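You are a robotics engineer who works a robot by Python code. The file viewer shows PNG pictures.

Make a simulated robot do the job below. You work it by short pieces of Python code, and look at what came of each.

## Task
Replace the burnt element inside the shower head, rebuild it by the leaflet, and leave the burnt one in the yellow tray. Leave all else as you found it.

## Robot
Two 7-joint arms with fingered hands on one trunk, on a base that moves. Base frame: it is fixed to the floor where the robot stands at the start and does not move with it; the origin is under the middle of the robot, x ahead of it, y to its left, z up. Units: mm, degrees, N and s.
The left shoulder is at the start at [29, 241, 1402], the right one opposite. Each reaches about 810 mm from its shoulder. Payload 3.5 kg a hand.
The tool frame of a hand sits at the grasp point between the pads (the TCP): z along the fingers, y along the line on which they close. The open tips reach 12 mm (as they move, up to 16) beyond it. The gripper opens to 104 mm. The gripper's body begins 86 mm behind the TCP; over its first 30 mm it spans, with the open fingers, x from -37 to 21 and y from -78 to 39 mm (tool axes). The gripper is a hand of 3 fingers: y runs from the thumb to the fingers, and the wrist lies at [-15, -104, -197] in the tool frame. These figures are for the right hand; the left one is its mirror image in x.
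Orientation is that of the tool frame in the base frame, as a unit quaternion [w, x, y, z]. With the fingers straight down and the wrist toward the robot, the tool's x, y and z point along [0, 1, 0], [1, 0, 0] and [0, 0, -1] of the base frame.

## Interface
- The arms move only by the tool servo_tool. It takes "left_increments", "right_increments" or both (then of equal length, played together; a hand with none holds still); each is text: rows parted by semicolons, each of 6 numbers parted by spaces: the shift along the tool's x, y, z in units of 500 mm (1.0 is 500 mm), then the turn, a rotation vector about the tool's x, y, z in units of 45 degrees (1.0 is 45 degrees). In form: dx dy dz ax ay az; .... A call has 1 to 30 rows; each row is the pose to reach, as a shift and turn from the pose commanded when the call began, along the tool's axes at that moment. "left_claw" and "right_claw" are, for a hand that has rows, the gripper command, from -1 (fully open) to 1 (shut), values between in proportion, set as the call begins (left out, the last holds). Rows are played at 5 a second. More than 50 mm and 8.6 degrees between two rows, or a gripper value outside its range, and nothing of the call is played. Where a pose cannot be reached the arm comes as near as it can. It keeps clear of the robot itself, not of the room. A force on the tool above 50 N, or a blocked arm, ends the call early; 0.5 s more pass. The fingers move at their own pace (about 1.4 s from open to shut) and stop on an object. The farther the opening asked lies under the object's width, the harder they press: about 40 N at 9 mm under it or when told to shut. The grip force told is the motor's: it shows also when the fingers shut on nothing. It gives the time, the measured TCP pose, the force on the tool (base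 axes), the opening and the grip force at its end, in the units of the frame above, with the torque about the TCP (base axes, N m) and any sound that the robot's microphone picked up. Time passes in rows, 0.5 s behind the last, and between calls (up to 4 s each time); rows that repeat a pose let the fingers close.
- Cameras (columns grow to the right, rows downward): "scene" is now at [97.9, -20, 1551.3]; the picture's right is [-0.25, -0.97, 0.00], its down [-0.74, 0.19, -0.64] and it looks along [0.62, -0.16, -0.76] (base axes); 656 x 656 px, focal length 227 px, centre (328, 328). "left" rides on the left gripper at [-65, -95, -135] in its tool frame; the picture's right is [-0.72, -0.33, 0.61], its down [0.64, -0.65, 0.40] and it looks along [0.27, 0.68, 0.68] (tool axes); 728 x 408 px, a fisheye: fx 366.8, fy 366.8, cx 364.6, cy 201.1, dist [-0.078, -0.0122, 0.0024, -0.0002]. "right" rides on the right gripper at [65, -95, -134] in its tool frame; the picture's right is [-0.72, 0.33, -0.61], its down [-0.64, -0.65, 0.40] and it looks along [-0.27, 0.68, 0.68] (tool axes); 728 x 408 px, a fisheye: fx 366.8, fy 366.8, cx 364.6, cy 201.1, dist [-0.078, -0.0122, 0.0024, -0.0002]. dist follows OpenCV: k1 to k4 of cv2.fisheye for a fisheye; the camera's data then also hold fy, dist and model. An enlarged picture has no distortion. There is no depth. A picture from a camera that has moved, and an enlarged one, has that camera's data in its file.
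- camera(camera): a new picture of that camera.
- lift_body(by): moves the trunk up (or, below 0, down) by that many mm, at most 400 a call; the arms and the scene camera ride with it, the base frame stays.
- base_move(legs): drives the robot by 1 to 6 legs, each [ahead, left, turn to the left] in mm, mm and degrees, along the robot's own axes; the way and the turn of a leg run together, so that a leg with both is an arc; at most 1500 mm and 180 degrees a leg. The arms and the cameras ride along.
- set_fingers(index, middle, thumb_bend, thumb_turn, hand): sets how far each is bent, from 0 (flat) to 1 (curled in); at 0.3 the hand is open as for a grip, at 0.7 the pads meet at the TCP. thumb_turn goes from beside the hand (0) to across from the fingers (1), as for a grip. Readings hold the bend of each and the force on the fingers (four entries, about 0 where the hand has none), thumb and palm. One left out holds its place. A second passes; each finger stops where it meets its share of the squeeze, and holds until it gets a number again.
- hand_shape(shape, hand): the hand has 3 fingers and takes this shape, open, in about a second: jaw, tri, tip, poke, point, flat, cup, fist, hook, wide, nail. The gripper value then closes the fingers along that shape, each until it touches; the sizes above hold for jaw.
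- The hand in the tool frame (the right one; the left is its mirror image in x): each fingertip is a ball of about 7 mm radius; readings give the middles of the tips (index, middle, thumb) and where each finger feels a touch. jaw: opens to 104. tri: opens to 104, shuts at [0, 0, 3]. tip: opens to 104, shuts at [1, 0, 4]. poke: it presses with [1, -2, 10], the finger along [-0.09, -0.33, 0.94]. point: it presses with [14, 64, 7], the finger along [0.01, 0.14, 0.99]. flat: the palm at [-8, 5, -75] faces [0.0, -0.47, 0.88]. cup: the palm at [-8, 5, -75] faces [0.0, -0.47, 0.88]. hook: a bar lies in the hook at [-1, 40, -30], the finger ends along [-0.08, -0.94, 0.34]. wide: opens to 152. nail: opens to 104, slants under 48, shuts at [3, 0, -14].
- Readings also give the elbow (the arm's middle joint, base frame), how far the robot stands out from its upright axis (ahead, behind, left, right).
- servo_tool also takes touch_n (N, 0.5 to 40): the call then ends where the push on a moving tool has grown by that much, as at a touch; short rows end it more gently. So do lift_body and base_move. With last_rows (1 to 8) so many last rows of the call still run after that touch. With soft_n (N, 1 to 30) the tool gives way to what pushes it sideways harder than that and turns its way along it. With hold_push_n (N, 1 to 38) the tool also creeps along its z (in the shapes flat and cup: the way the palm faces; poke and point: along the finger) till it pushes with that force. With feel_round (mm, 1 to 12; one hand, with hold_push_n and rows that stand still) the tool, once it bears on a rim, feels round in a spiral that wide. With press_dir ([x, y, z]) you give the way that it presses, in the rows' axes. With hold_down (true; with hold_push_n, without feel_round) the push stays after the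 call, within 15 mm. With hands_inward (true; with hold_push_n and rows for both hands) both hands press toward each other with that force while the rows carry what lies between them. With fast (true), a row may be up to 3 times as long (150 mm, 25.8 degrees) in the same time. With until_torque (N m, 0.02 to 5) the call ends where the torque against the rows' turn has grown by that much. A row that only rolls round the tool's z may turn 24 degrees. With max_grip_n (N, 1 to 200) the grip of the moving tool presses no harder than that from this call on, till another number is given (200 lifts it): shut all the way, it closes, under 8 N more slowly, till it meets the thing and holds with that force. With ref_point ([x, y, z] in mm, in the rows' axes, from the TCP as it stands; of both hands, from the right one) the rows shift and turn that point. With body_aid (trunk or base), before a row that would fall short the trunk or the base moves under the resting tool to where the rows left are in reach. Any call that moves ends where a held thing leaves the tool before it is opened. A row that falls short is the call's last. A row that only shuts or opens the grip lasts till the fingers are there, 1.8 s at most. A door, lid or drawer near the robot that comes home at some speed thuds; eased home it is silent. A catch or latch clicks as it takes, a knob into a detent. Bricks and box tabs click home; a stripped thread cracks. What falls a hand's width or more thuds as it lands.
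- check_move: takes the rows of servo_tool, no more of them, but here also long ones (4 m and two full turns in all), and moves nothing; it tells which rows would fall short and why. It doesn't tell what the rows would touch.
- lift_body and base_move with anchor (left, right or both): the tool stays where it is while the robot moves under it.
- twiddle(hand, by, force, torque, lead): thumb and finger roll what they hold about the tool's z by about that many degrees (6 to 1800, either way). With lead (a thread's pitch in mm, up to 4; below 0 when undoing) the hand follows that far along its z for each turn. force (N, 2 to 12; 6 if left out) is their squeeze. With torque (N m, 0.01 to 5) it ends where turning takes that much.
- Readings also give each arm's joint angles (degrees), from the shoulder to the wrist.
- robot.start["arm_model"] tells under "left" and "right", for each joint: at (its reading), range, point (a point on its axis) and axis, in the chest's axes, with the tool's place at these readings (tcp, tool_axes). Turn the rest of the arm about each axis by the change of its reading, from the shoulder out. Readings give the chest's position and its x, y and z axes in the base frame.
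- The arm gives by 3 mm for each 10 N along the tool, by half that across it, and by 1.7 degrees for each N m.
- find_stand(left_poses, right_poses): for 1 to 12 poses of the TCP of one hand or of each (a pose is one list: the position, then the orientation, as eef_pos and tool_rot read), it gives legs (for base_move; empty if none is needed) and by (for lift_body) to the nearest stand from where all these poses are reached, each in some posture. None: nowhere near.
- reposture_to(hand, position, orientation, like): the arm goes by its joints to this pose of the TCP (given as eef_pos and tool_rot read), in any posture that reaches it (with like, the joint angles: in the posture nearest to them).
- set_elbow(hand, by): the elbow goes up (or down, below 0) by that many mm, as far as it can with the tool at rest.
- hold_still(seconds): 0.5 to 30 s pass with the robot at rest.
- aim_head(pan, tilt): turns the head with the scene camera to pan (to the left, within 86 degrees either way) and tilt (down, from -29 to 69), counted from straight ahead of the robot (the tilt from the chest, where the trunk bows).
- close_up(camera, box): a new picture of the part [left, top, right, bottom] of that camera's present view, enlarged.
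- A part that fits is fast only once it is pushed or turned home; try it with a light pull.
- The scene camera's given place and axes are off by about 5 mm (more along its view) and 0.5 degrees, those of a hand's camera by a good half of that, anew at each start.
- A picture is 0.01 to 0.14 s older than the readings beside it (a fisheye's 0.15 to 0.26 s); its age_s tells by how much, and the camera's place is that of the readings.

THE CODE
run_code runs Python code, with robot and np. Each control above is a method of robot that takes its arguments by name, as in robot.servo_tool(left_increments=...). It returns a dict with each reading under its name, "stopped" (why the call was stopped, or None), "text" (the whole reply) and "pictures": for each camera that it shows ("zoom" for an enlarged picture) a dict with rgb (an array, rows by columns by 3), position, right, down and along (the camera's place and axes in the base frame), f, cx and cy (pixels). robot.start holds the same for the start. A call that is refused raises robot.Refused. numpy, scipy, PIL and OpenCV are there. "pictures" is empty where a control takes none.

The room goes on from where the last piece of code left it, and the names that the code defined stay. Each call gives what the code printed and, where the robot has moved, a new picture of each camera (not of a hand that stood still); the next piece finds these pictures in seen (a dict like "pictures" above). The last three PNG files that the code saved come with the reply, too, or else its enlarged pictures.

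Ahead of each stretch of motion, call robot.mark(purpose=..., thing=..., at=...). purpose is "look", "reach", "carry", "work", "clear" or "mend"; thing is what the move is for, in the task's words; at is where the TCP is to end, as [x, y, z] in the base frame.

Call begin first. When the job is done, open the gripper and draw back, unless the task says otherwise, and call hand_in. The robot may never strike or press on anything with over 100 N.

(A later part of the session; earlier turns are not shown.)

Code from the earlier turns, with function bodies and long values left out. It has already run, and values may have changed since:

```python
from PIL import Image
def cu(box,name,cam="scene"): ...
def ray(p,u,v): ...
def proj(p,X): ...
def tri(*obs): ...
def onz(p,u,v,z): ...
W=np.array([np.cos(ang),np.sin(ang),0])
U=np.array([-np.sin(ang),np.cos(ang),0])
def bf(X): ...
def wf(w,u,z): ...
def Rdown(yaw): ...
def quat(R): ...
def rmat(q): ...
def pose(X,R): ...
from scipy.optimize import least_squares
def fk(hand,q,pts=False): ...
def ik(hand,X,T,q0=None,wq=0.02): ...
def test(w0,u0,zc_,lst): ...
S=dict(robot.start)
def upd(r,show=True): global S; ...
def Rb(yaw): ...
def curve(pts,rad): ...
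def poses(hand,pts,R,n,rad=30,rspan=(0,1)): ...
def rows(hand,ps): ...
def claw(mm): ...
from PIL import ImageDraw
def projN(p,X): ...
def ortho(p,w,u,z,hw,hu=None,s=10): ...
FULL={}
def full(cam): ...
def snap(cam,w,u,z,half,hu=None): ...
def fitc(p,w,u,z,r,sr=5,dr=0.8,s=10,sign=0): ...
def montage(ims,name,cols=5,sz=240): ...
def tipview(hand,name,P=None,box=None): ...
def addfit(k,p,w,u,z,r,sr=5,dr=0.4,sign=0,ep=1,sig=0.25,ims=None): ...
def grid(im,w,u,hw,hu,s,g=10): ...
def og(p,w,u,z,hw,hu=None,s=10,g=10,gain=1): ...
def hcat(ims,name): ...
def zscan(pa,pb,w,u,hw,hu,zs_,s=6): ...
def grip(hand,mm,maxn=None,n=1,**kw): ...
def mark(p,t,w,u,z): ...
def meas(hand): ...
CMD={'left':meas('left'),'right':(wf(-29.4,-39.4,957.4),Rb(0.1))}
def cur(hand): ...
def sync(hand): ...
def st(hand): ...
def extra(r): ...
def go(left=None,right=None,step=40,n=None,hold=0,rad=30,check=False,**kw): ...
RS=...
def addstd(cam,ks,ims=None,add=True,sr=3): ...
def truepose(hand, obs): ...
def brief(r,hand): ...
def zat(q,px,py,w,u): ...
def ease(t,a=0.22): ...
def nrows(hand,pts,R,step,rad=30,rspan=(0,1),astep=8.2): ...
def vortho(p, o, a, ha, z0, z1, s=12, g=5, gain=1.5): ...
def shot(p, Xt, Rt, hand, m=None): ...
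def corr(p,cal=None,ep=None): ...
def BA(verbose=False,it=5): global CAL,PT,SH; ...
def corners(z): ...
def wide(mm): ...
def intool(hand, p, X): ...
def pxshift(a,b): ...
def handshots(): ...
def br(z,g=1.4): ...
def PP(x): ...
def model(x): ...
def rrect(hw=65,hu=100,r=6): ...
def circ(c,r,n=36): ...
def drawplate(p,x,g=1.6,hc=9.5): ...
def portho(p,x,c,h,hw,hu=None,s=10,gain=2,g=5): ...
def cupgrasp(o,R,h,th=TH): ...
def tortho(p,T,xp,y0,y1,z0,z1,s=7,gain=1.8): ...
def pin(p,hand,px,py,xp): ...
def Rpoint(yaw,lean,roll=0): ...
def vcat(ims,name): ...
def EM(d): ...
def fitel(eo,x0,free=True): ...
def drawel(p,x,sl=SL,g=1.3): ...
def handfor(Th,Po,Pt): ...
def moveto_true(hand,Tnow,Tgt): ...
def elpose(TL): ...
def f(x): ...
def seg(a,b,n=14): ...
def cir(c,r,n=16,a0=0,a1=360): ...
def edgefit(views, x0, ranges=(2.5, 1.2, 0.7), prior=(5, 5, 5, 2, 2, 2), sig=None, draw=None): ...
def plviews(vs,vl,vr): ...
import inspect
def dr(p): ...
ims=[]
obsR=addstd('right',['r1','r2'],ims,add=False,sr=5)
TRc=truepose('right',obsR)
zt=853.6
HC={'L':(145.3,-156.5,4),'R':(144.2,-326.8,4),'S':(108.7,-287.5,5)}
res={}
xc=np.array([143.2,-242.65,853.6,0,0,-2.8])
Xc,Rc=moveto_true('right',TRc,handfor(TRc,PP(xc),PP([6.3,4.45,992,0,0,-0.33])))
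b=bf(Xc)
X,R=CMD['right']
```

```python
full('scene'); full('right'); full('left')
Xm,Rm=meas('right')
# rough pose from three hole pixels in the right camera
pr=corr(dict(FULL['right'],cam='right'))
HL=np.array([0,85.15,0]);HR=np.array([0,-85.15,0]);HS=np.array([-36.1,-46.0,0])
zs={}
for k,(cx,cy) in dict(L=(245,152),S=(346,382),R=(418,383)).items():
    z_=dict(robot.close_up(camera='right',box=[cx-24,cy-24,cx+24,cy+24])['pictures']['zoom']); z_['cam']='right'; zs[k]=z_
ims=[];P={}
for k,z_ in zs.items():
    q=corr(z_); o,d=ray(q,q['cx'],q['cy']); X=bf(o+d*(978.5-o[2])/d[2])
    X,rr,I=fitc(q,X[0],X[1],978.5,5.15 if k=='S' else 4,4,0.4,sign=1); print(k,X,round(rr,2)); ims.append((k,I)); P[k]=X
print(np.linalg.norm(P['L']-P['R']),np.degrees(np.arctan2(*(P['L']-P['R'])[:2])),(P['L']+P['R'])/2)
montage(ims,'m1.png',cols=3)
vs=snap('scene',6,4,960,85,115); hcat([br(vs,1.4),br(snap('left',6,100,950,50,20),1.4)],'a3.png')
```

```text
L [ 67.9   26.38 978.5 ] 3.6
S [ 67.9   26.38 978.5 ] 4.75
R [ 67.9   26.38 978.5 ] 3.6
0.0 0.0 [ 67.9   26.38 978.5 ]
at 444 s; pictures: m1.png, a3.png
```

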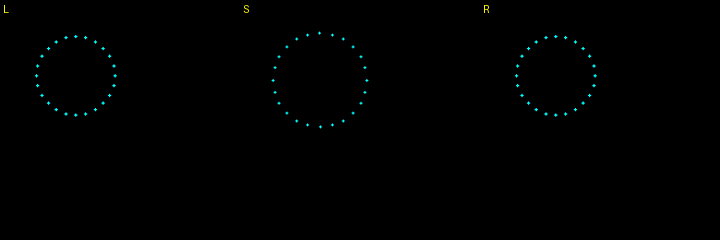

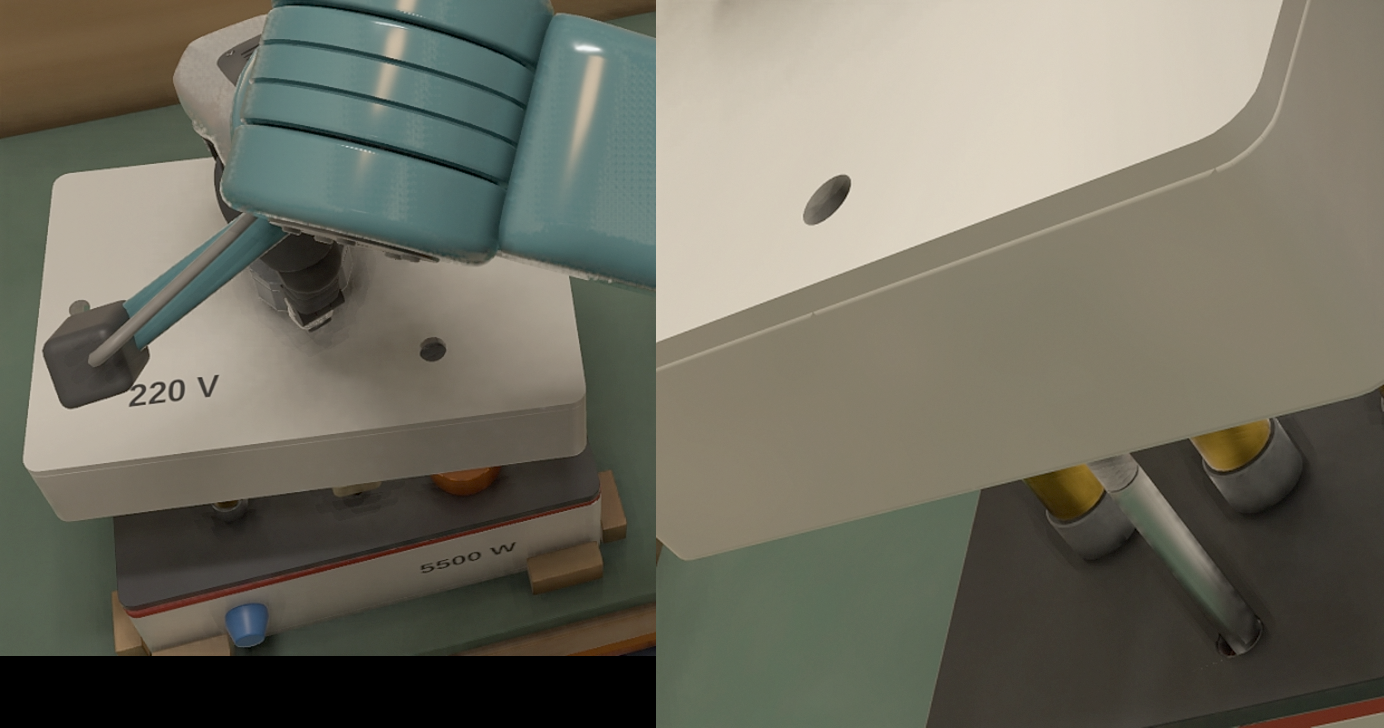

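```python
ims=[];P={};OB=[]
for k,z_ in zs.items():
    q=corr(z_); Hh,Ww=q['rgb'].shape[:2]; o,d=ray(q,Ww/2,Hh/2); X=bf(o+d*(978.5-o[2])/d[2])
    X,rr,I=fitc(q,X[0],X[1],978.5,5.15 if k=='S' else 4,4,0.4,sign=1); print(k,X,round(rr,2)); ims.append((k,I)); P[k]=X
    OB.append((q,projN(q,wf(*X)),dict(L=HL,R=HR,S=HS)[k]))
print(np.linalg.norm(P['L']-P['R']),np.degrees(np.arctan2(*(P['L']-P['R'])[:2])),(P['L']+P['R'])/2)
montage(ims,'m2.png',cols=3)
qs=corr(vs); OB.append((qs,np.array([433,349.]),HS))
def f(x):
    o,R=PP(x); return np.concatenate([(projN(q,o+R@h)-uv)/(q['f']/((o+R@h-q['position'])@q['along'])) for q,uv,h in OB]+[(x[3:5])/5])
s=least_squares(f,np.array([6,4,979,0,0,-5.])); print(s.x,s.fun); xc1=s.x
def drawcov(p,x,g=1.4):
    o,R=PP(x); I=br(p,g); d=ImageDraw.Draw(I,'RGBA'); q=corr(p)
    for c in (rrect(),rrect()+[0,0,-41],circ(HL,4),circ(HR,4),circ(HS,5.1)):
        d.line([tuple(v) for v in projN(q,o+c@R.T)],fill=(0,120,255,200))
    return I
vl=snap('left',6,100,950,50,20)
hcat([drawcov(vs,xc1),drawcov(vl,xc1)],'a4.png')
```

```text
L [ 13.86  89.34 978.5 ] 3.94
S [-35.04 -36.89 978.5 ] 5.12
R [ -3.11 -80.12 978.5 ] 4.0
170.31616544085645 5.717529976112905 [  5.37   4.61 978.5 ]
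[  5.66   5.75 978.17  -1.49   1.33  -6.92] [-0.16 -0.19 -0.22 -0.42  0.08  0.3   0.42 -0.11 -0.3   0.27]
at 444 s; pictures: m2.png, a4.png
```

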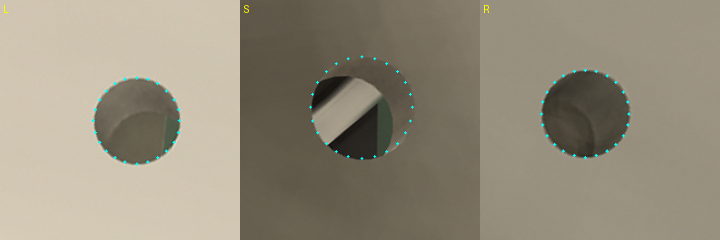

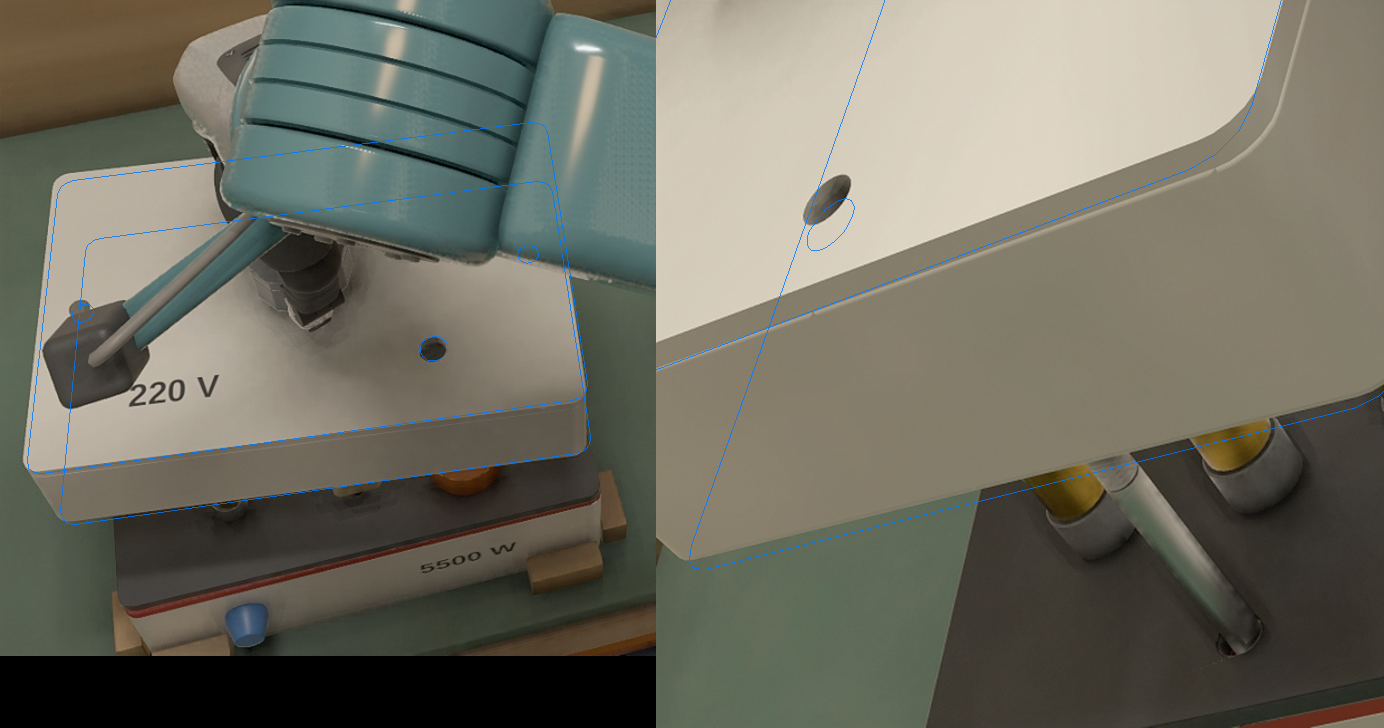

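```python
vr=snap('right',6,4,978,70,105)
def covviews(vs,vl,vr,occ=True):
    return [(vs,seg([-55,100,0],[55,100,0])+seg([-65,-90,0],[-65,90,0],24)+seg([-65,-90,-41],[-65,90,-41],24)+seg([65,50,0],[65,92,0],8)+seg([-55,-100,0],[-15,-100,0],8)+cir(HS,5.1,12),0.3),
       (vl,seg([-55,100,0],[55,100,0])+seg([-55,100,-41],[55,100,-41])+seg([-65,70,0],[-65,92,0],5)+cir(HL,4,12),0.8)]+vr
def rviews():
    o,R=PP(xc1); out=[]
    for h,r_ in ((HL,4),(HR,4),(HS,5.1)):
        b=bf(o+R@h); out.append((corr(snap('right',b[0],b[1],b[2],14)),cir(h,r_,12),1.0))
    return out
vr_=corr(vr)
V=covviews(corr(vs),corr(vl),[(vr_,seg([-55,100,0],[55,100,0])+seg([-65,-20,0],[-65,90,0],14)+seg([65,30,0],[65,90,0],8)+seg([-20,-100,0],[55,-100,0],8)+cir(HL,4,12)+cir(HR,4,12)+cir(HS,5.1,12),1.0)])
xc2,ims=edgefit(V,np.array([5.6,4.8,980,0,0,-5.8]),ranges=(3,1.5,0.8))
hcat(ims,'a5.png')
```

```text
pose [  4.96   6.27 980.    -0.05   0.57  -6.83] cam [ 0.1  0.   0.  -1.7  2.   0.3 -1.3 -1.2 -1. ] inl 152 194
at 444 s; pictures: none, as the robot has not moved
```

View /workdir/runs/start0/a5.png

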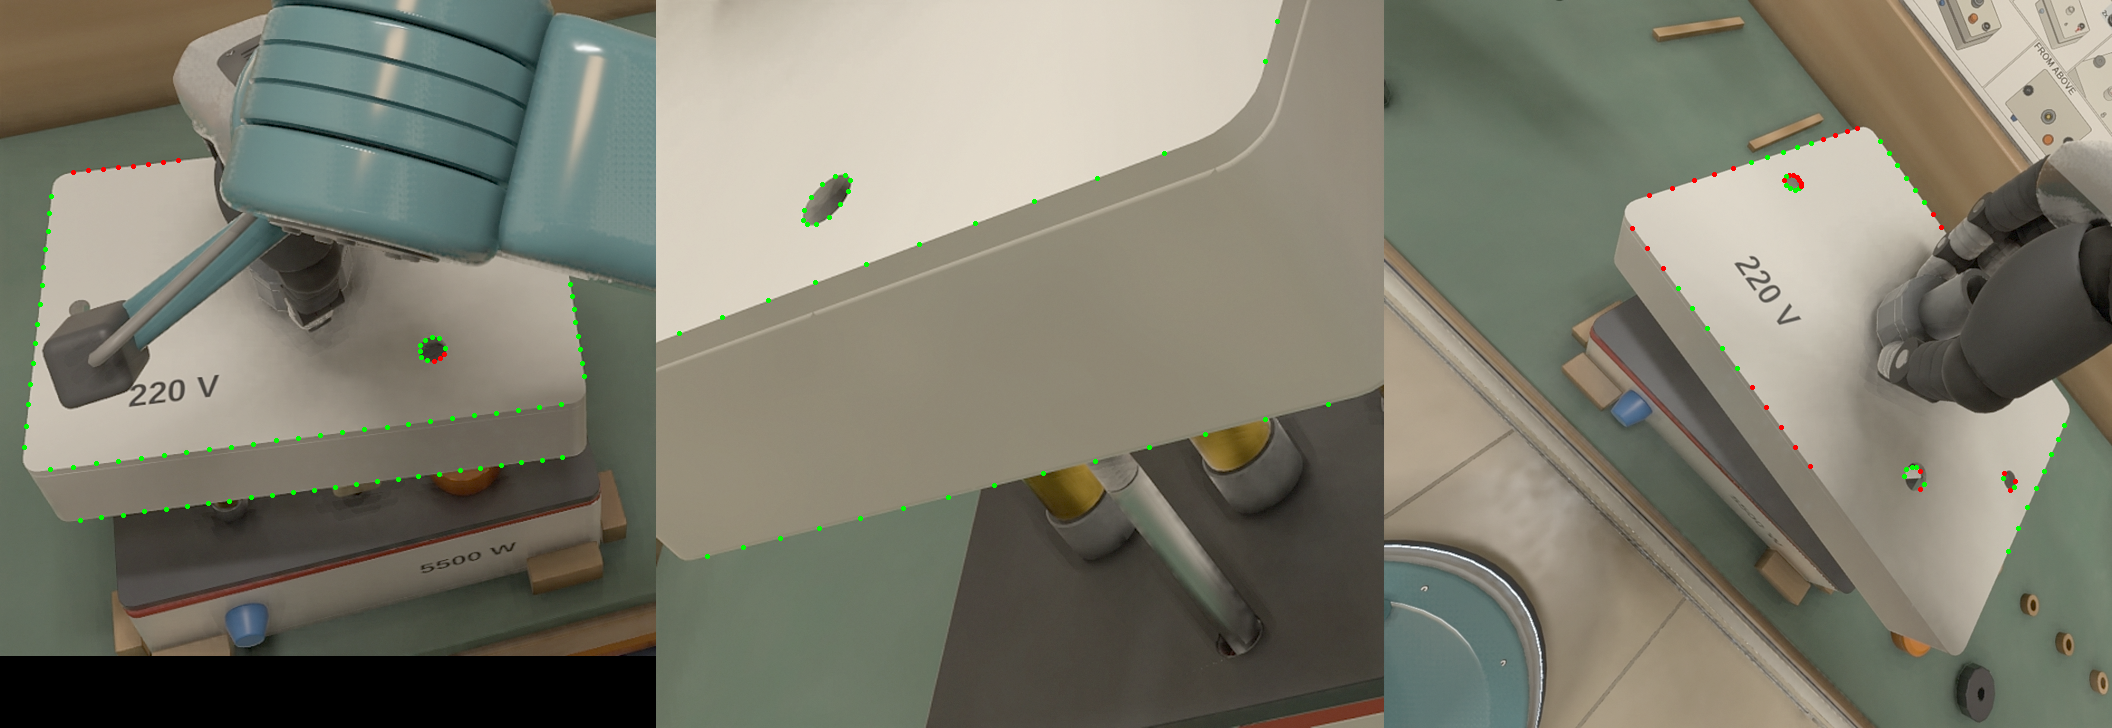

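```python
ims=[]
obsR=addstd('right',['r3','r4','r5'],ims,add=False,sr=8)
TR1=truepose('right',obsR)
montage(ims,'m3.png',cols=3)
for k,z_ in zs.items():
    q=shot(z_,*TR1,'right'); Hh,Ww=q['rgb'].shape[:2]; o,d=ray(q,Ww/2,Hh/2); X=bf(o+d*(980-o[2])/d[2])
    X,rr,I=fitc(q,X[0],X[1],980,5.15 if k=='S' else 4,4,0.4,sign=1); print(k,X,round(rr,2)); P[k]=X
print(np.linalg.norm(P['L']-P['R']),np.degrees(np.arctan2(*(P['L']-P['R'])[:2])),(P['L']+P['R'])/2)
im=og(vs,6,4,980,80,112,6,10,1.3); (Image.fromarray(im) if isinstance(im,np.ndarray) else im).save('o1.png')
q=shot(vr,*TR1,'right'); im=og(q,6,4,980,80,112,6,10,1.3); (Image.fromarray(im) if isinstance(im,np.ndarray) else im).save('o2.png')
```

```text
Traceback (most recent call last):
  File "code121", line 2, in <module>
    obsR=addstd('right',['r3','r4','r5'],ims,add=False,sr=8)
  File "code26", line 40, in addstd
    p=snap(cam,w,u,z,max(16,rr+8)); X,r_,I=fitc(corr(p),w,u,z,rr,sr,0.2,sign=sg); uv=projN(corr(p),wf(*X))
  File "code15", line 28, in snap
    z_=robot.close_up(camera=cam,box=[int(round(v)) for v in box])['pictures']['zoom']; z_=dict(z_); z_['cam']=cam
       ~~~~~~~~~~~~~~^^^^^^^^^^^^^^^^^^^^^^^^^^^^^^^^^^^^^^^^^^^^^
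Refused: 437 is not a number from 0 to 408
at 444 s; pictures: none, as the robot has not moved
```

```python
ims=[];obsR=[]
for k in ('r3','r4','r5'):
    w,u,z=PT[k]; rr,sg=RS[k]; X,r_,I=fitc(corr(vr),w,u,z,rr,8,0.2,sign=sg); uv=projN(corr(vr),wf(*X)); obsR.append((k,vr,uv[0],uv[1],0.3,1)); ims.append((k,I)); print(k,X-PT[k],r_)
TR1=truepose('right',obsR)
montage(ims,'m3.png',cols=3)
for k,z_ in zs.items():
    q=shot(z_,*TR1,'right'); Hh,Ww=q['rgb'].shape[:2]; o,d=ray(q,Ww/2,Hh/2); X=bf(o+d*(980-o[2])/d[2])
    X,rr,I=fitc(q,X[0],X[1],980,5.15 if k=='S' else 4,4,0.4,sign=1); print(k,X,round(rr,2)); P[k]=X
print(np.linalg.norm(P['L']-P['R']),np.degrees(np.arctan2(*(P['L']-P['R'])[:2])),(P['L']+P['R'])/2)
def sv(im,n): (Image.fromarray(im) if isinstance(im,np.ndarray) else im).save(n)
sv(og(vs,6,4,980,80,112,6,10,1.3),'o1.png')
q=shot(vr,*TR1,'right'); sv(og(q,6,4,980,80,112,6,10,1.3),'o2.png')
```

```text
r3 [-0.67  1.07  0.  ] 3.639631757908694
r4 [-0.64  1.34  0.  ] 3.648639430672546
r5 [-0.71  1.77  0.  ] 3.6694716729467034
  true [   6.44    7.53 1000.39] cmd [  7.07   5.38 999.9 ] read [   6.27    7.52 1000.1 ] drot [-0.11  0.01 -0.  ] cost 0.4
L [ 13.02  88.97 980.  ] 3.91
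S [-35.64 -36.12 980.  ] 4.92
R [ -3.63 -79.3  980.  ] 3.98
169.09346126082661 5.649293738707782 [  4.7    4.84 980.  ]
at 444 s; pictures: m3.png, o1.png, o2.png
```

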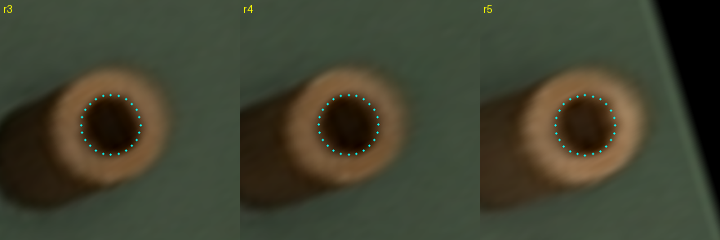

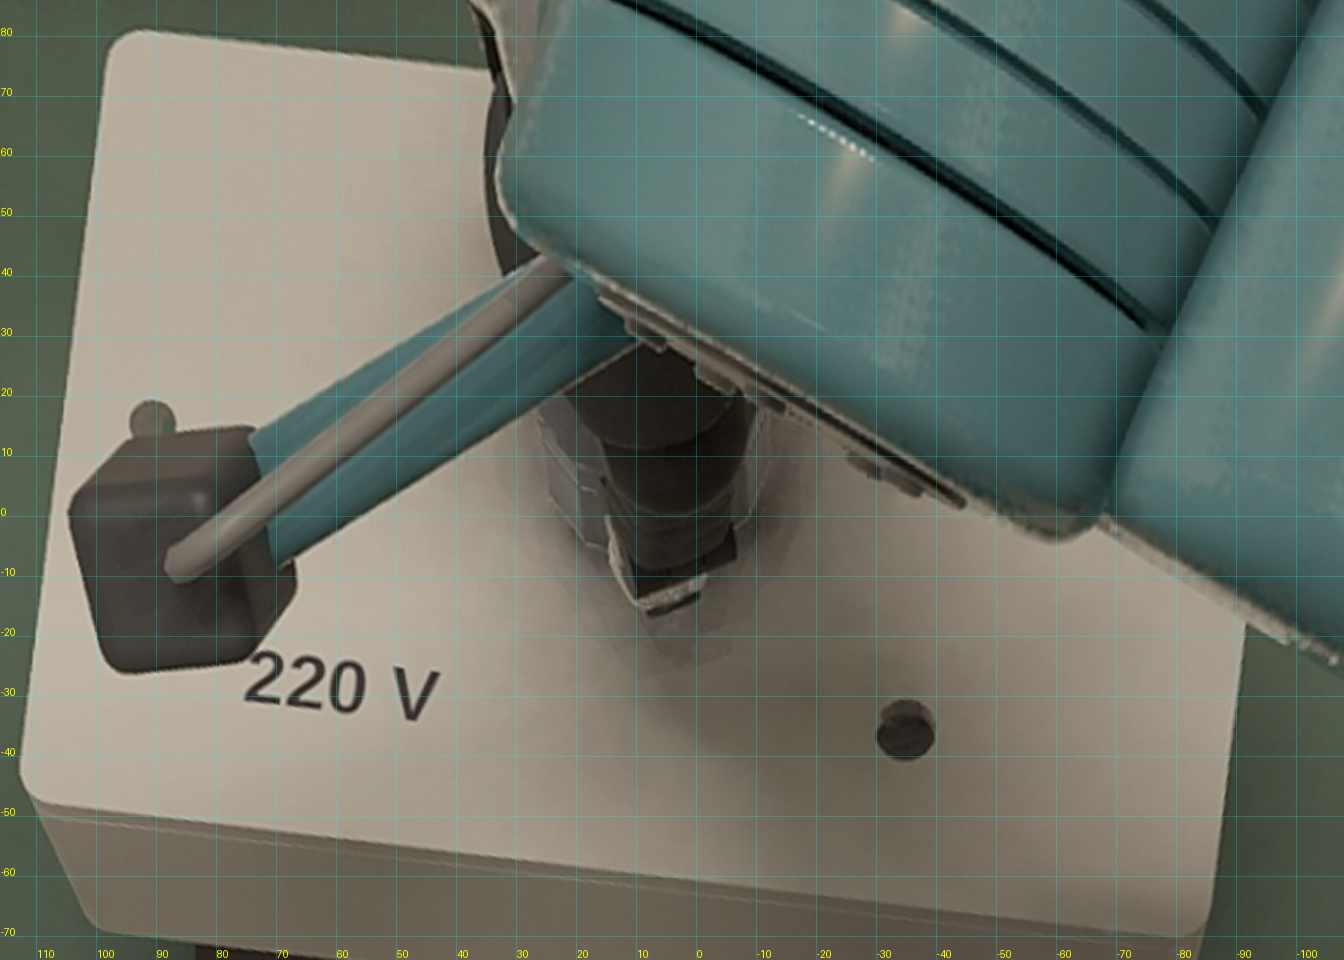

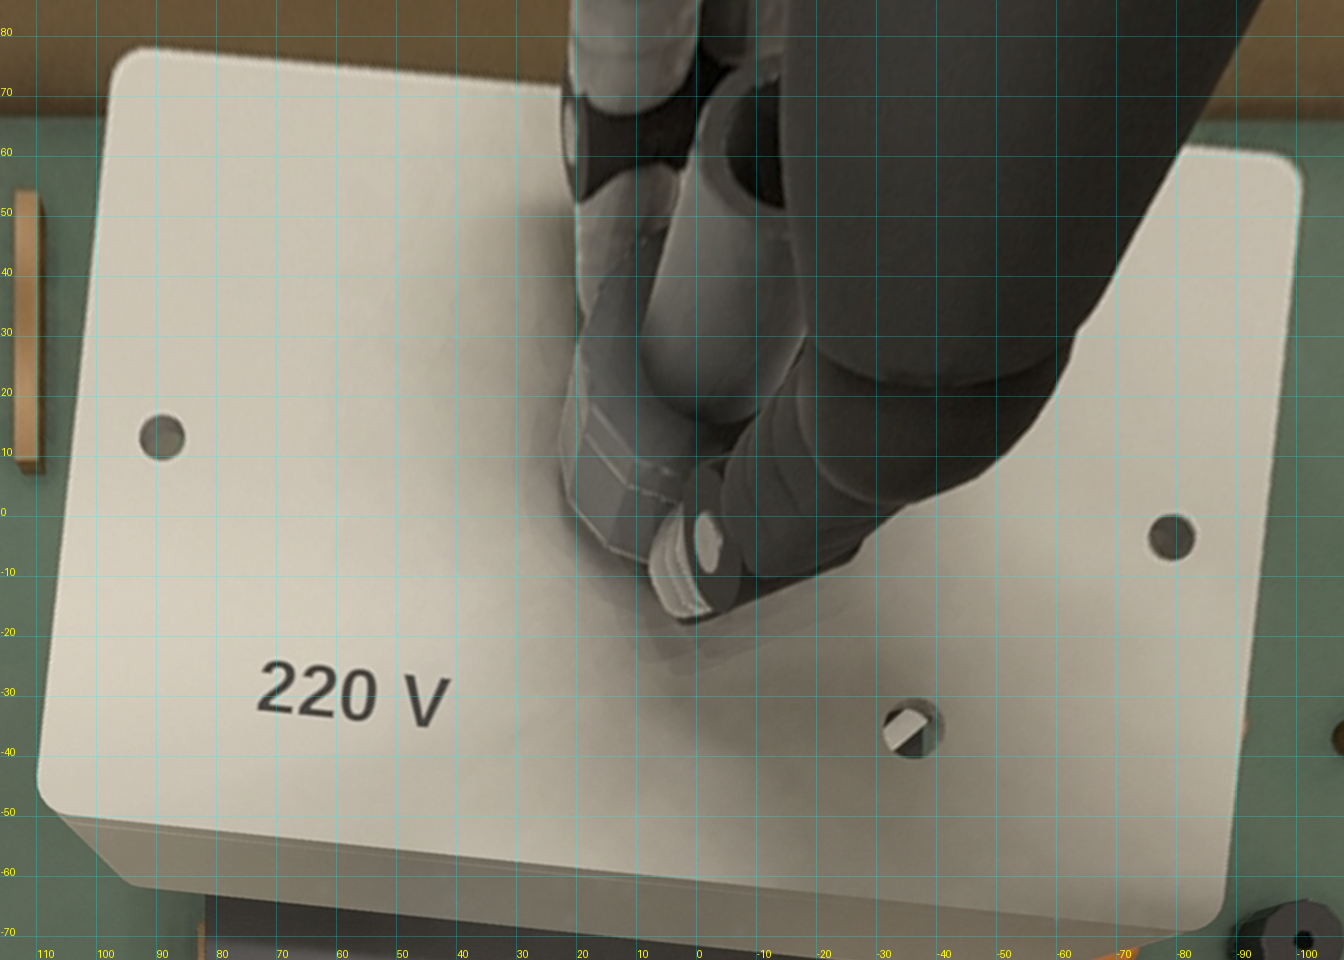

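```python
ims=[]
addstd('scene',['r2','r3','r4','r5'],ims,add=False)
montage(ims,'m3.png',cols=4)
print(FULL['scene']['position'],FULL['scene']['along'],vs['position'],vs['along'])
VS=V[0]; VL=V[1]; VR=(shot(vr,*TR1,'right'),V[2][1],0.05)
for nm,vv in (('scene',[(VS[0],VS[1],0.05)]),('right',[VR]),('left',[(VL[0],VL[1],0.05)])):
    print(nm); xx,im=edgefit(vv,np.array([5.5,5.5,979.5,0,0,-6.3]),ranges=(3,1.5,0.8),prior=(10,10,10,5,5,5)); ims.append((nm,im[0]))
hcat([i[1] for i in ims[-3:-1]],'a6.png')
```

```text
scene r2 [-2.99  2.36  0.  ] 7.0
  scene r3 [1.93 0.62 0.  ] 3.72
  scene r4 [1.81 2.63 0.  ] 3.71
  scene r5 [-2.96  3.06  0.  ] 3.93
[ 387.4 -106.1 1470.8] [ 0.51 -0.39 -0.76] [ 387.4 -106.1 1470.8] [ 0.51 -0.39 -0.76]
scene
pose [  4.63   6.36 980.76  -0.49   0.63  -7.08] cam [-0.  0.  0.] inl 80 89
right
pose [  5.7    5.08 978.79  -0.77  -0.27  -6.17] cam [ 0. -0. -0.] inl 70 79
left
pose [  1.72   8.   980.8   -0.11   0.76  -7.11] cam [-0.  0.  0.] inl 38 38
at 444 s; pictures: m3.png, a6.png
```

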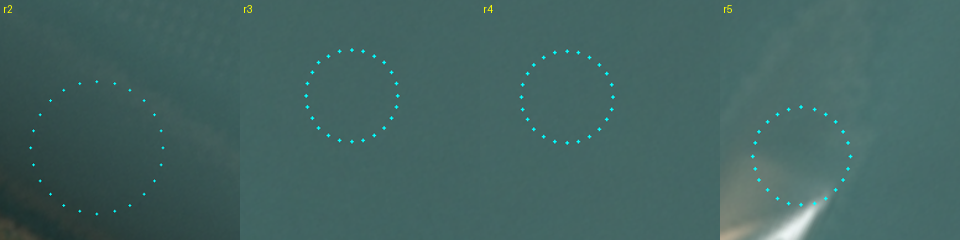

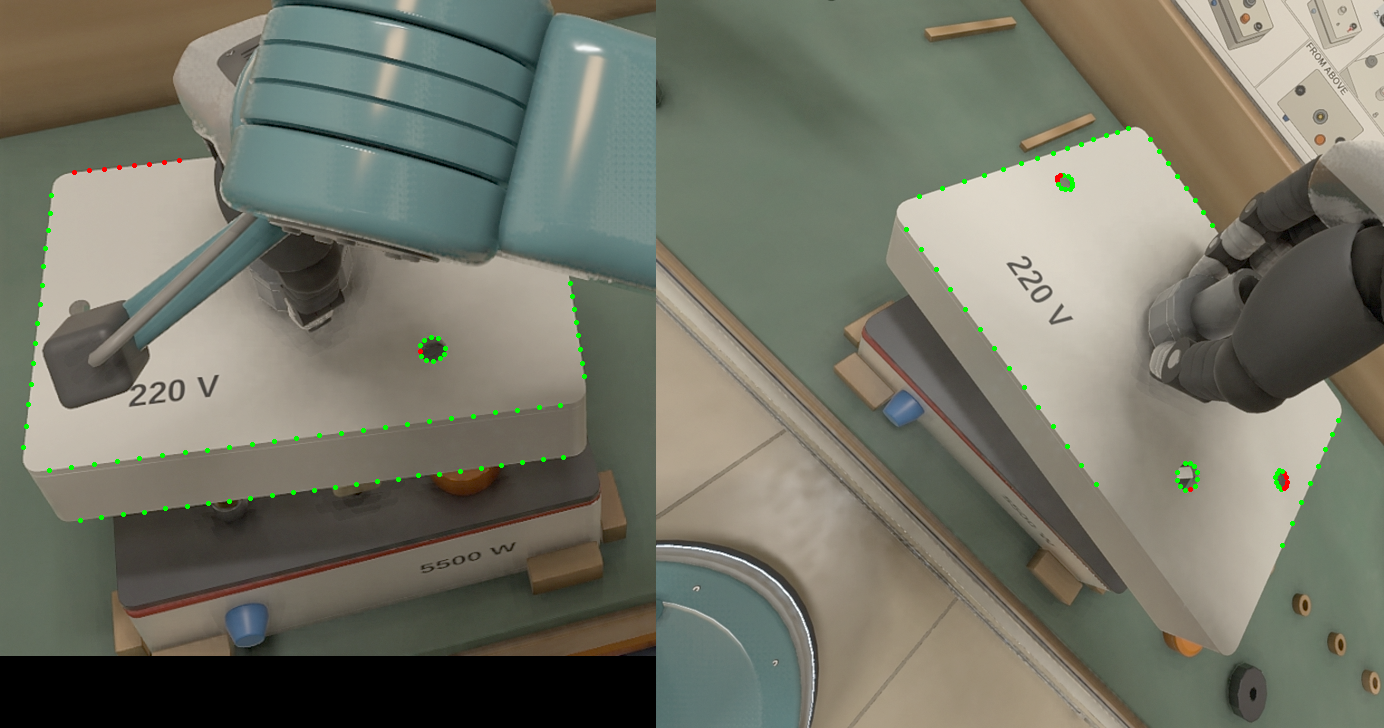

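```python
xc3=np.array([5.3,5.6,979.6,-0.5,0.1,-6.65])
Xc,Rc=moveto_true('right',TR1,handfor(TR1,PP(xc3),PP([6.3,4.45,940,0,0,-0.33])))
print(bf(Xc))
X,R=CMD['right']
r=go(right=dict(pts=[np.r_[Xc[:2],X[2]-8],Xc],R=Rc,rspan=(0,0.55)),n=7,rad=3,touch_n=4)
print(S['right_fingertips'])
full('scene'); full('right'); full('left')
vs=snap('scene',6,4,920,85,115); vl=snap('left',6,100,905,55,20); vr=snap('right',6,4,940,70,105)
hcat([br(vs,1.4),br(vl,1.4)],'a7.png')
```

```text
[  7.82   4.16 960.32]
  > right_touch: [[2.6, 16.8, 4.2], [-9.2, 16.5, 4.1], [-1.2, -18.5, 2.6]]
right t=446.1 bf [  6.69   4.99 960.6 ] cmd [  7.82   4.16 960.32] yaw 19.0 zdir(w,u) 0.3 0.6 F(w,u,z) [-0.45  0.03 -3.1 ] T [0.02, -0.01, 0.01] open 25.3 grip 25.2 ff [17.0, 11.3, 0.0, 0.0, 24.1, 0.0]
[[5.0, 19.2, 4.0], [-12.0, 20.3, 3.6], [-0.8, -23.4, 2.8]]
at 446 s; pictures: scene, right, a7.png
```

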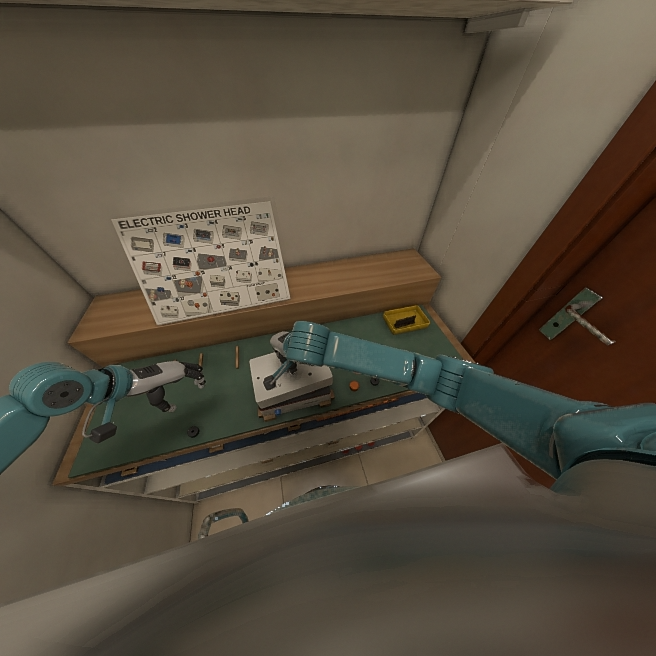

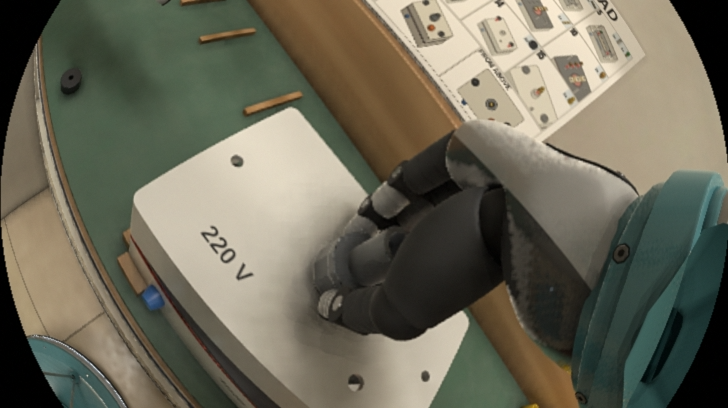

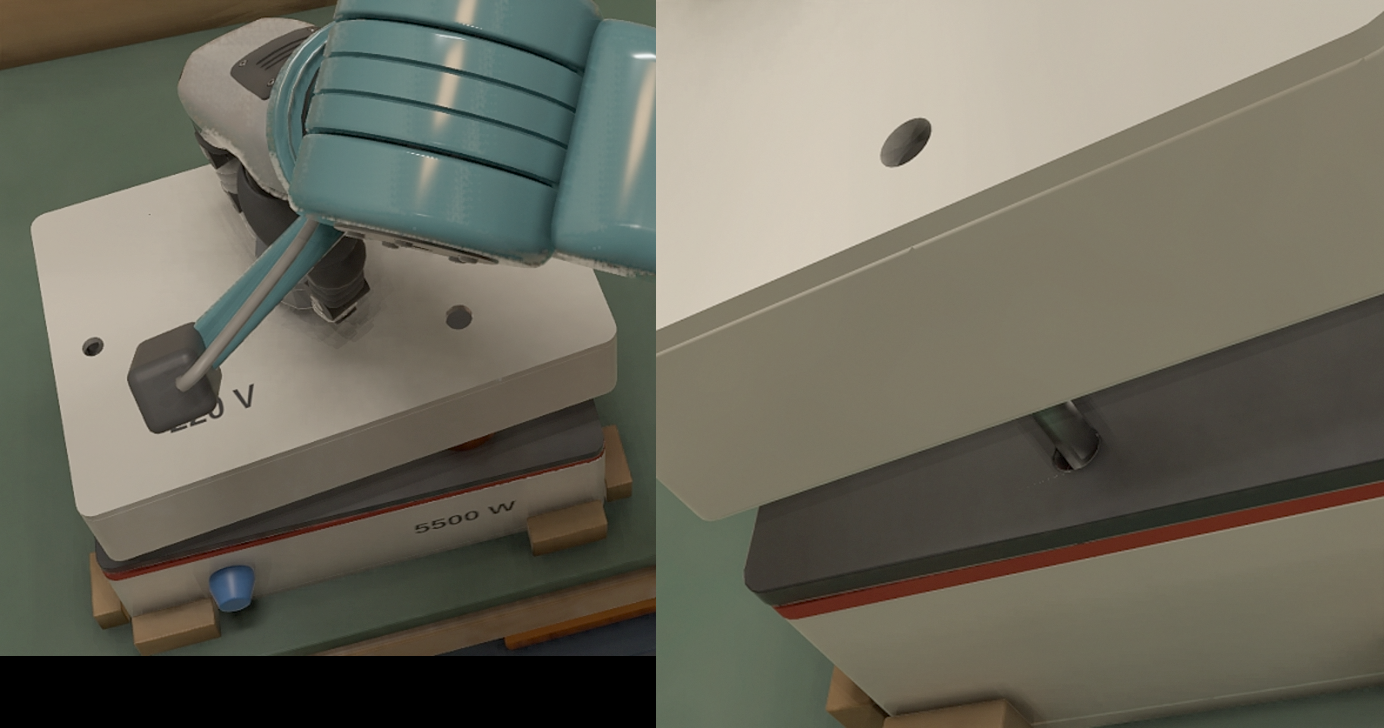

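```python
def holes(zt,x0,verbose=True):
    full('right'); full('scene'); o,R=PP(x0); P={}; ims=[]
    for cam,k,h,r_ in (('right','L',HL,4),('right','R',HR,4),('right','S',HS,5.1),('scene','L',HL,4),('scene','S',HS,5.1),('left','L',HL,4)):
        b=bf(o+R@h)
        try:
            q=corr(snap(cam,b[0],b[1],zt,18)); X,rr,I=fitc(q,b[0],b[1],zt,r_,7,0.2,sign=1); P[cam,k]=X; ims.append((cam+k,I))
            if verbose: print(' ',cam,k,X,round(rr,2))
        except Exception as e: print(cam,k,'x')
    d=P['right','L']-P['right','R']; print('right: len %.1f yaw %.2f'%(np.linalg.norm(d),-np.degrees(np.arctan2(d[0],d[1]))),(P['right','L']+P['right','R'])/2)
    d=P['scene','L']-P['scene','S']; h=HL-HS; print('scene: len %.1f (%.1f) yaw %.2f'%(np.linalg.norm(d),np.linalg.norm(h),-np.degrees(np.arctan2(d[0],d[1])-np.arctan2(h[0],h[1]))))
    return P,ims
P,ims=holes(939.5,[6.3,4.5,939.5,0,0,5]); montage(ims,'m4.png',cols=6)
print(robot.camera(camera='right')['text'][:600])
```

```text
right L [ -2.14  87.8  939.5 ] 3.93
  right R [ 14.08 -82.87 939.5 ] 4.04
  right S [-25.75 -45.96 939.5 ] 5.14
  scene L [ -0.79  87.77 939.5 ] 3.93
  scene S [-23.98 -46.13 939.5 ] 4.79
  left L [  0.73  84.58 939.5 ] 4.04
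right: len 171.4 yaw 5.43 [  5.97   2.46 939.5 ]
scene: len 135.9 (136.0) yaw 5.57
taken
at 446 s; pictures: m4.png
```

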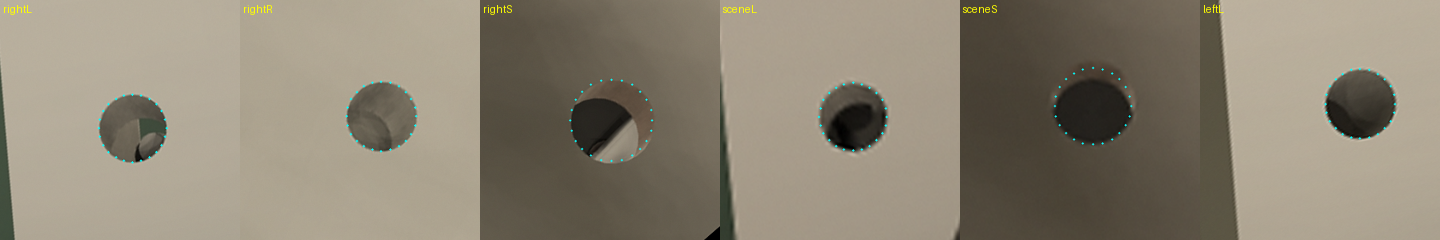

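```python
mark('carry','cover',7,5,935)
r=upd(robot.hold_still(seconds=0.7)); st('right'); print(S['right_fingertips'],S['clock'])
full('left')
P,ims=holes(939.5,[6.0,2.5,939.5,0,0,3]); montage(ims,'m4.png',cols=6)
```

```text
right t=446.8 bf [  6.45   4.78 960.6 ] cmd [  7.82   4.16 960.32] yaw 19.0 zdir(w,u) 0.3 0.6 F(w,u,z) [-0.   -0.76 -2.5 ] T [0.03, -0.01, 0.02] open 25.3 grip 24.7 ff [17.0, 11.4, 0.0, 0.0, 24.1, 0.0]
[[5.0, 19.2, 4.0], [-12.0, 20.3, 3.6], [-0.8, -23.4, 2.8]] 446.8
  right L [ -3.11  87.29 939.5 ] 3.93
  right R [ 14.6  -83.19 939.5 ] 4.04
  right S [-25.54 -46.62 939.5 ] 5.16
  scene L [ -0.97  87.64 939.5 ] 3.96
  scene S [-24.15 -46.26 939.5 ] 4.79
  left L [ -1.12  86.12 939.5 ] 4.01
right: len 171.4 yaw 5.93 [  5.74   2.05 939.5 ]
scene: len 135.9 (136.0) yaw 5.57
at 447 s; pictures: scene, m4.png
```

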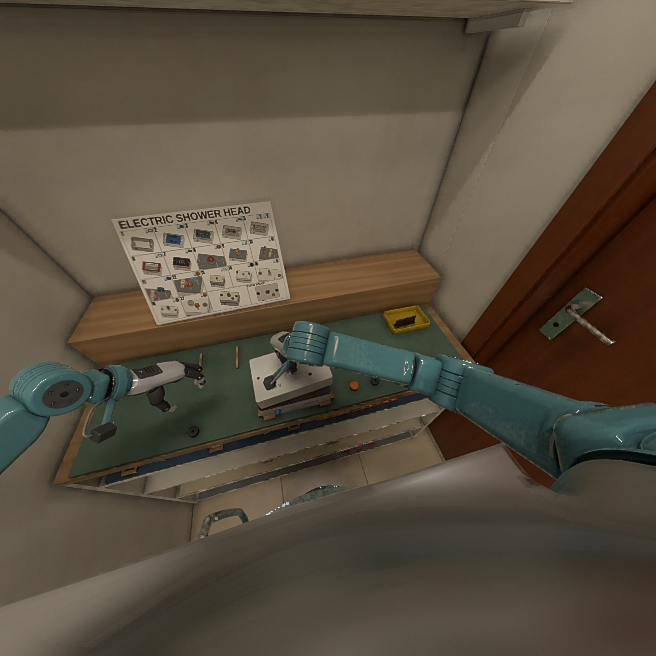

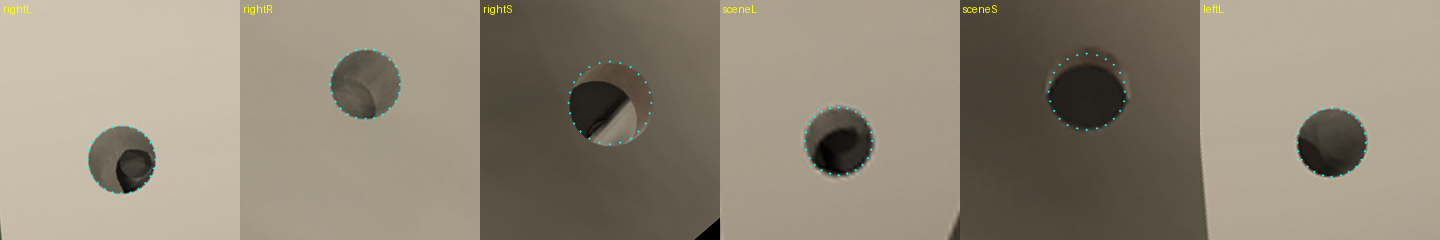

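```python
Th=(CMD['right'][0]+W*(-1.3)+U*0.7,CMD['right'][1])
Xc,Rc=moveto_true('right',Th,handfor(Th,PP([6.8,2.8,940.1,0,0,5.6]),PP([6.3,4.45,935.5,0,0,-0.33])))
print(bf(Xc))
r=go(right=dict(pts=[Xc],R=Rc),n=6,hold=1,touch_n=4)
print(S['right_fingertips'])
full('left')
P,ims=holes(935.5,[6.3,4.5,935.5,0,0,0]); montage(ims,'m4.png',cols=6)
```

```text
[  7.54   5.83 955.72]
  > right_touch: [[4.0, 17.1, 3.7], [-9.7, 16.5, 3.7], [-1.6, -19.3, 2.6]]
right t=448.4 bf [  6.46   8.36 956.3 ] cmd [  7.54   5.83 955.72] yaw 13.4 zdir(w,u) 0.3 0.5 F(w,u,z) [-0.07 -1.12 -1.9 ] T [-0.03, 0.0, -0.02] open 25.3 grip 25.3 ff [17.2, 11.0, 0.0, 0.0, 24.0, 0.0]
[[5.0, 19.2, 4.0], [-12.0, 20.3, 3.6], [-0.8, -23.4, 2.8]]
  right L [  3.9  89.  935.5] 3.91
  right R [  4.9  -80.86 935.5 ] 3.99
  right S [-31.57 -40.98 935.5 ] 4.93
  scene L [  6.19  90.   935.5 ] 3.93
  scene S [-29.74 -40.54 935.5 ] 5.1
  left L [  5.81  89.68 935.5 ] 3.98
right: len 169.9 yaw 0.34 [  4.4    4.07 935.5 ]
scene: len 135.4 (136.0) yaw 0.00
at 448 s; pictures: scene, right, m4.png
```

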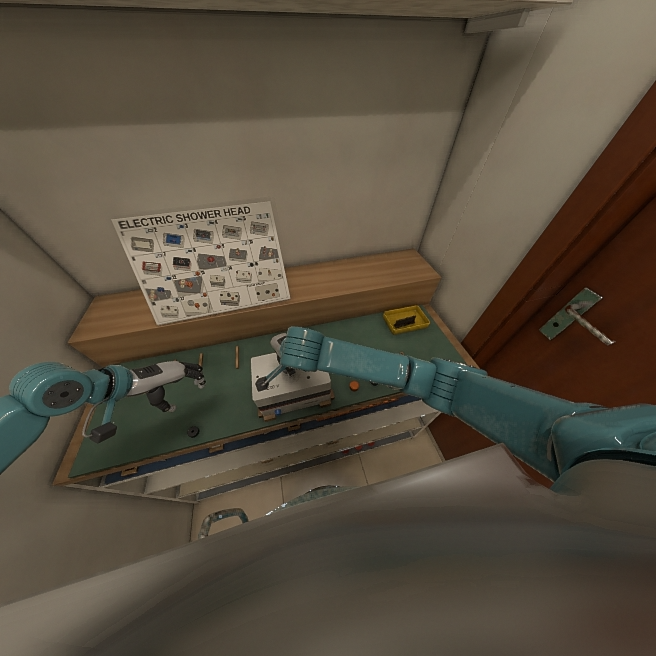

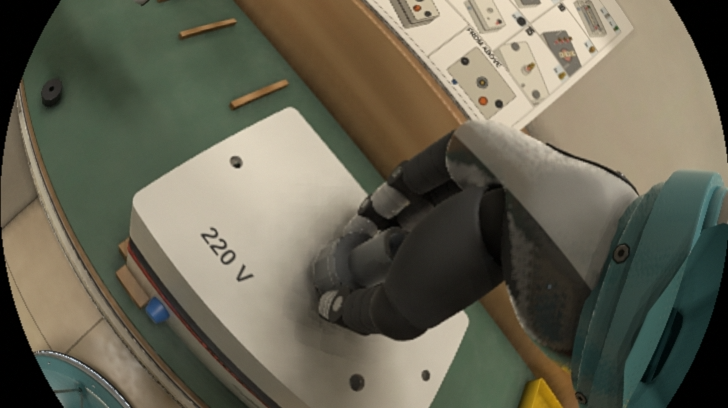

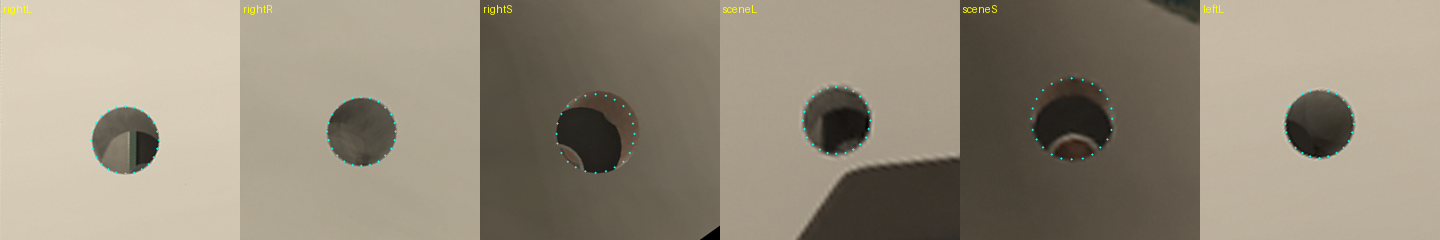

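```python
X,R=CMD['right']; X1=X+W*0.3-U*0.3
r=go(right=dict(pts=[X1+[0,0,-1],np.r_[X1[:2],931]],R=R),n=7,rad=0.3,touch_n=4)
print(S['right_fingertips'])
full('scene'); full('left')
hcat([br(snap('scene',6,4,900,80,110),1.4),br(snap('left',6,100,890,55,20),1.4)],'a7.png')
```

```text
STOPPED: stopped in row 7 (right hand): the force on the tool changed by as much as was asked; the commanded pose now lies on the row's line, as far along as the tool got
  > right_touch: [[2.8, 17.1, 4.0], [-9.1, 16.3, 3.4], [-1.0, -19.3, 3.0]]
  > stopped in row 7 (right hand): the force on the tool changed by as much as was asked; the commanded pose now lies on the row's line, as far along as the tool got
right t=450.3 bf [  6.91   7.03 937.4 ] cmd [  7.84   5.53 937.4 ] yaw 13.3 zdir(w,u) 0.5 0.8 F(w,u,z) [-0.41 -0.06 -1.6 ] T [0.03, -0.05, 0.04] open 25.2 grip 24.9 ff [17.5, 10.5, 0.0, 0.0, 24.3, 0.0]
[[5.0, 19.2, 4.0], [-12.0, 20.3, 3.6], [-0.8, -23.4, 2.8]]
at 450 s; pictures: scene, right, a7.png
```

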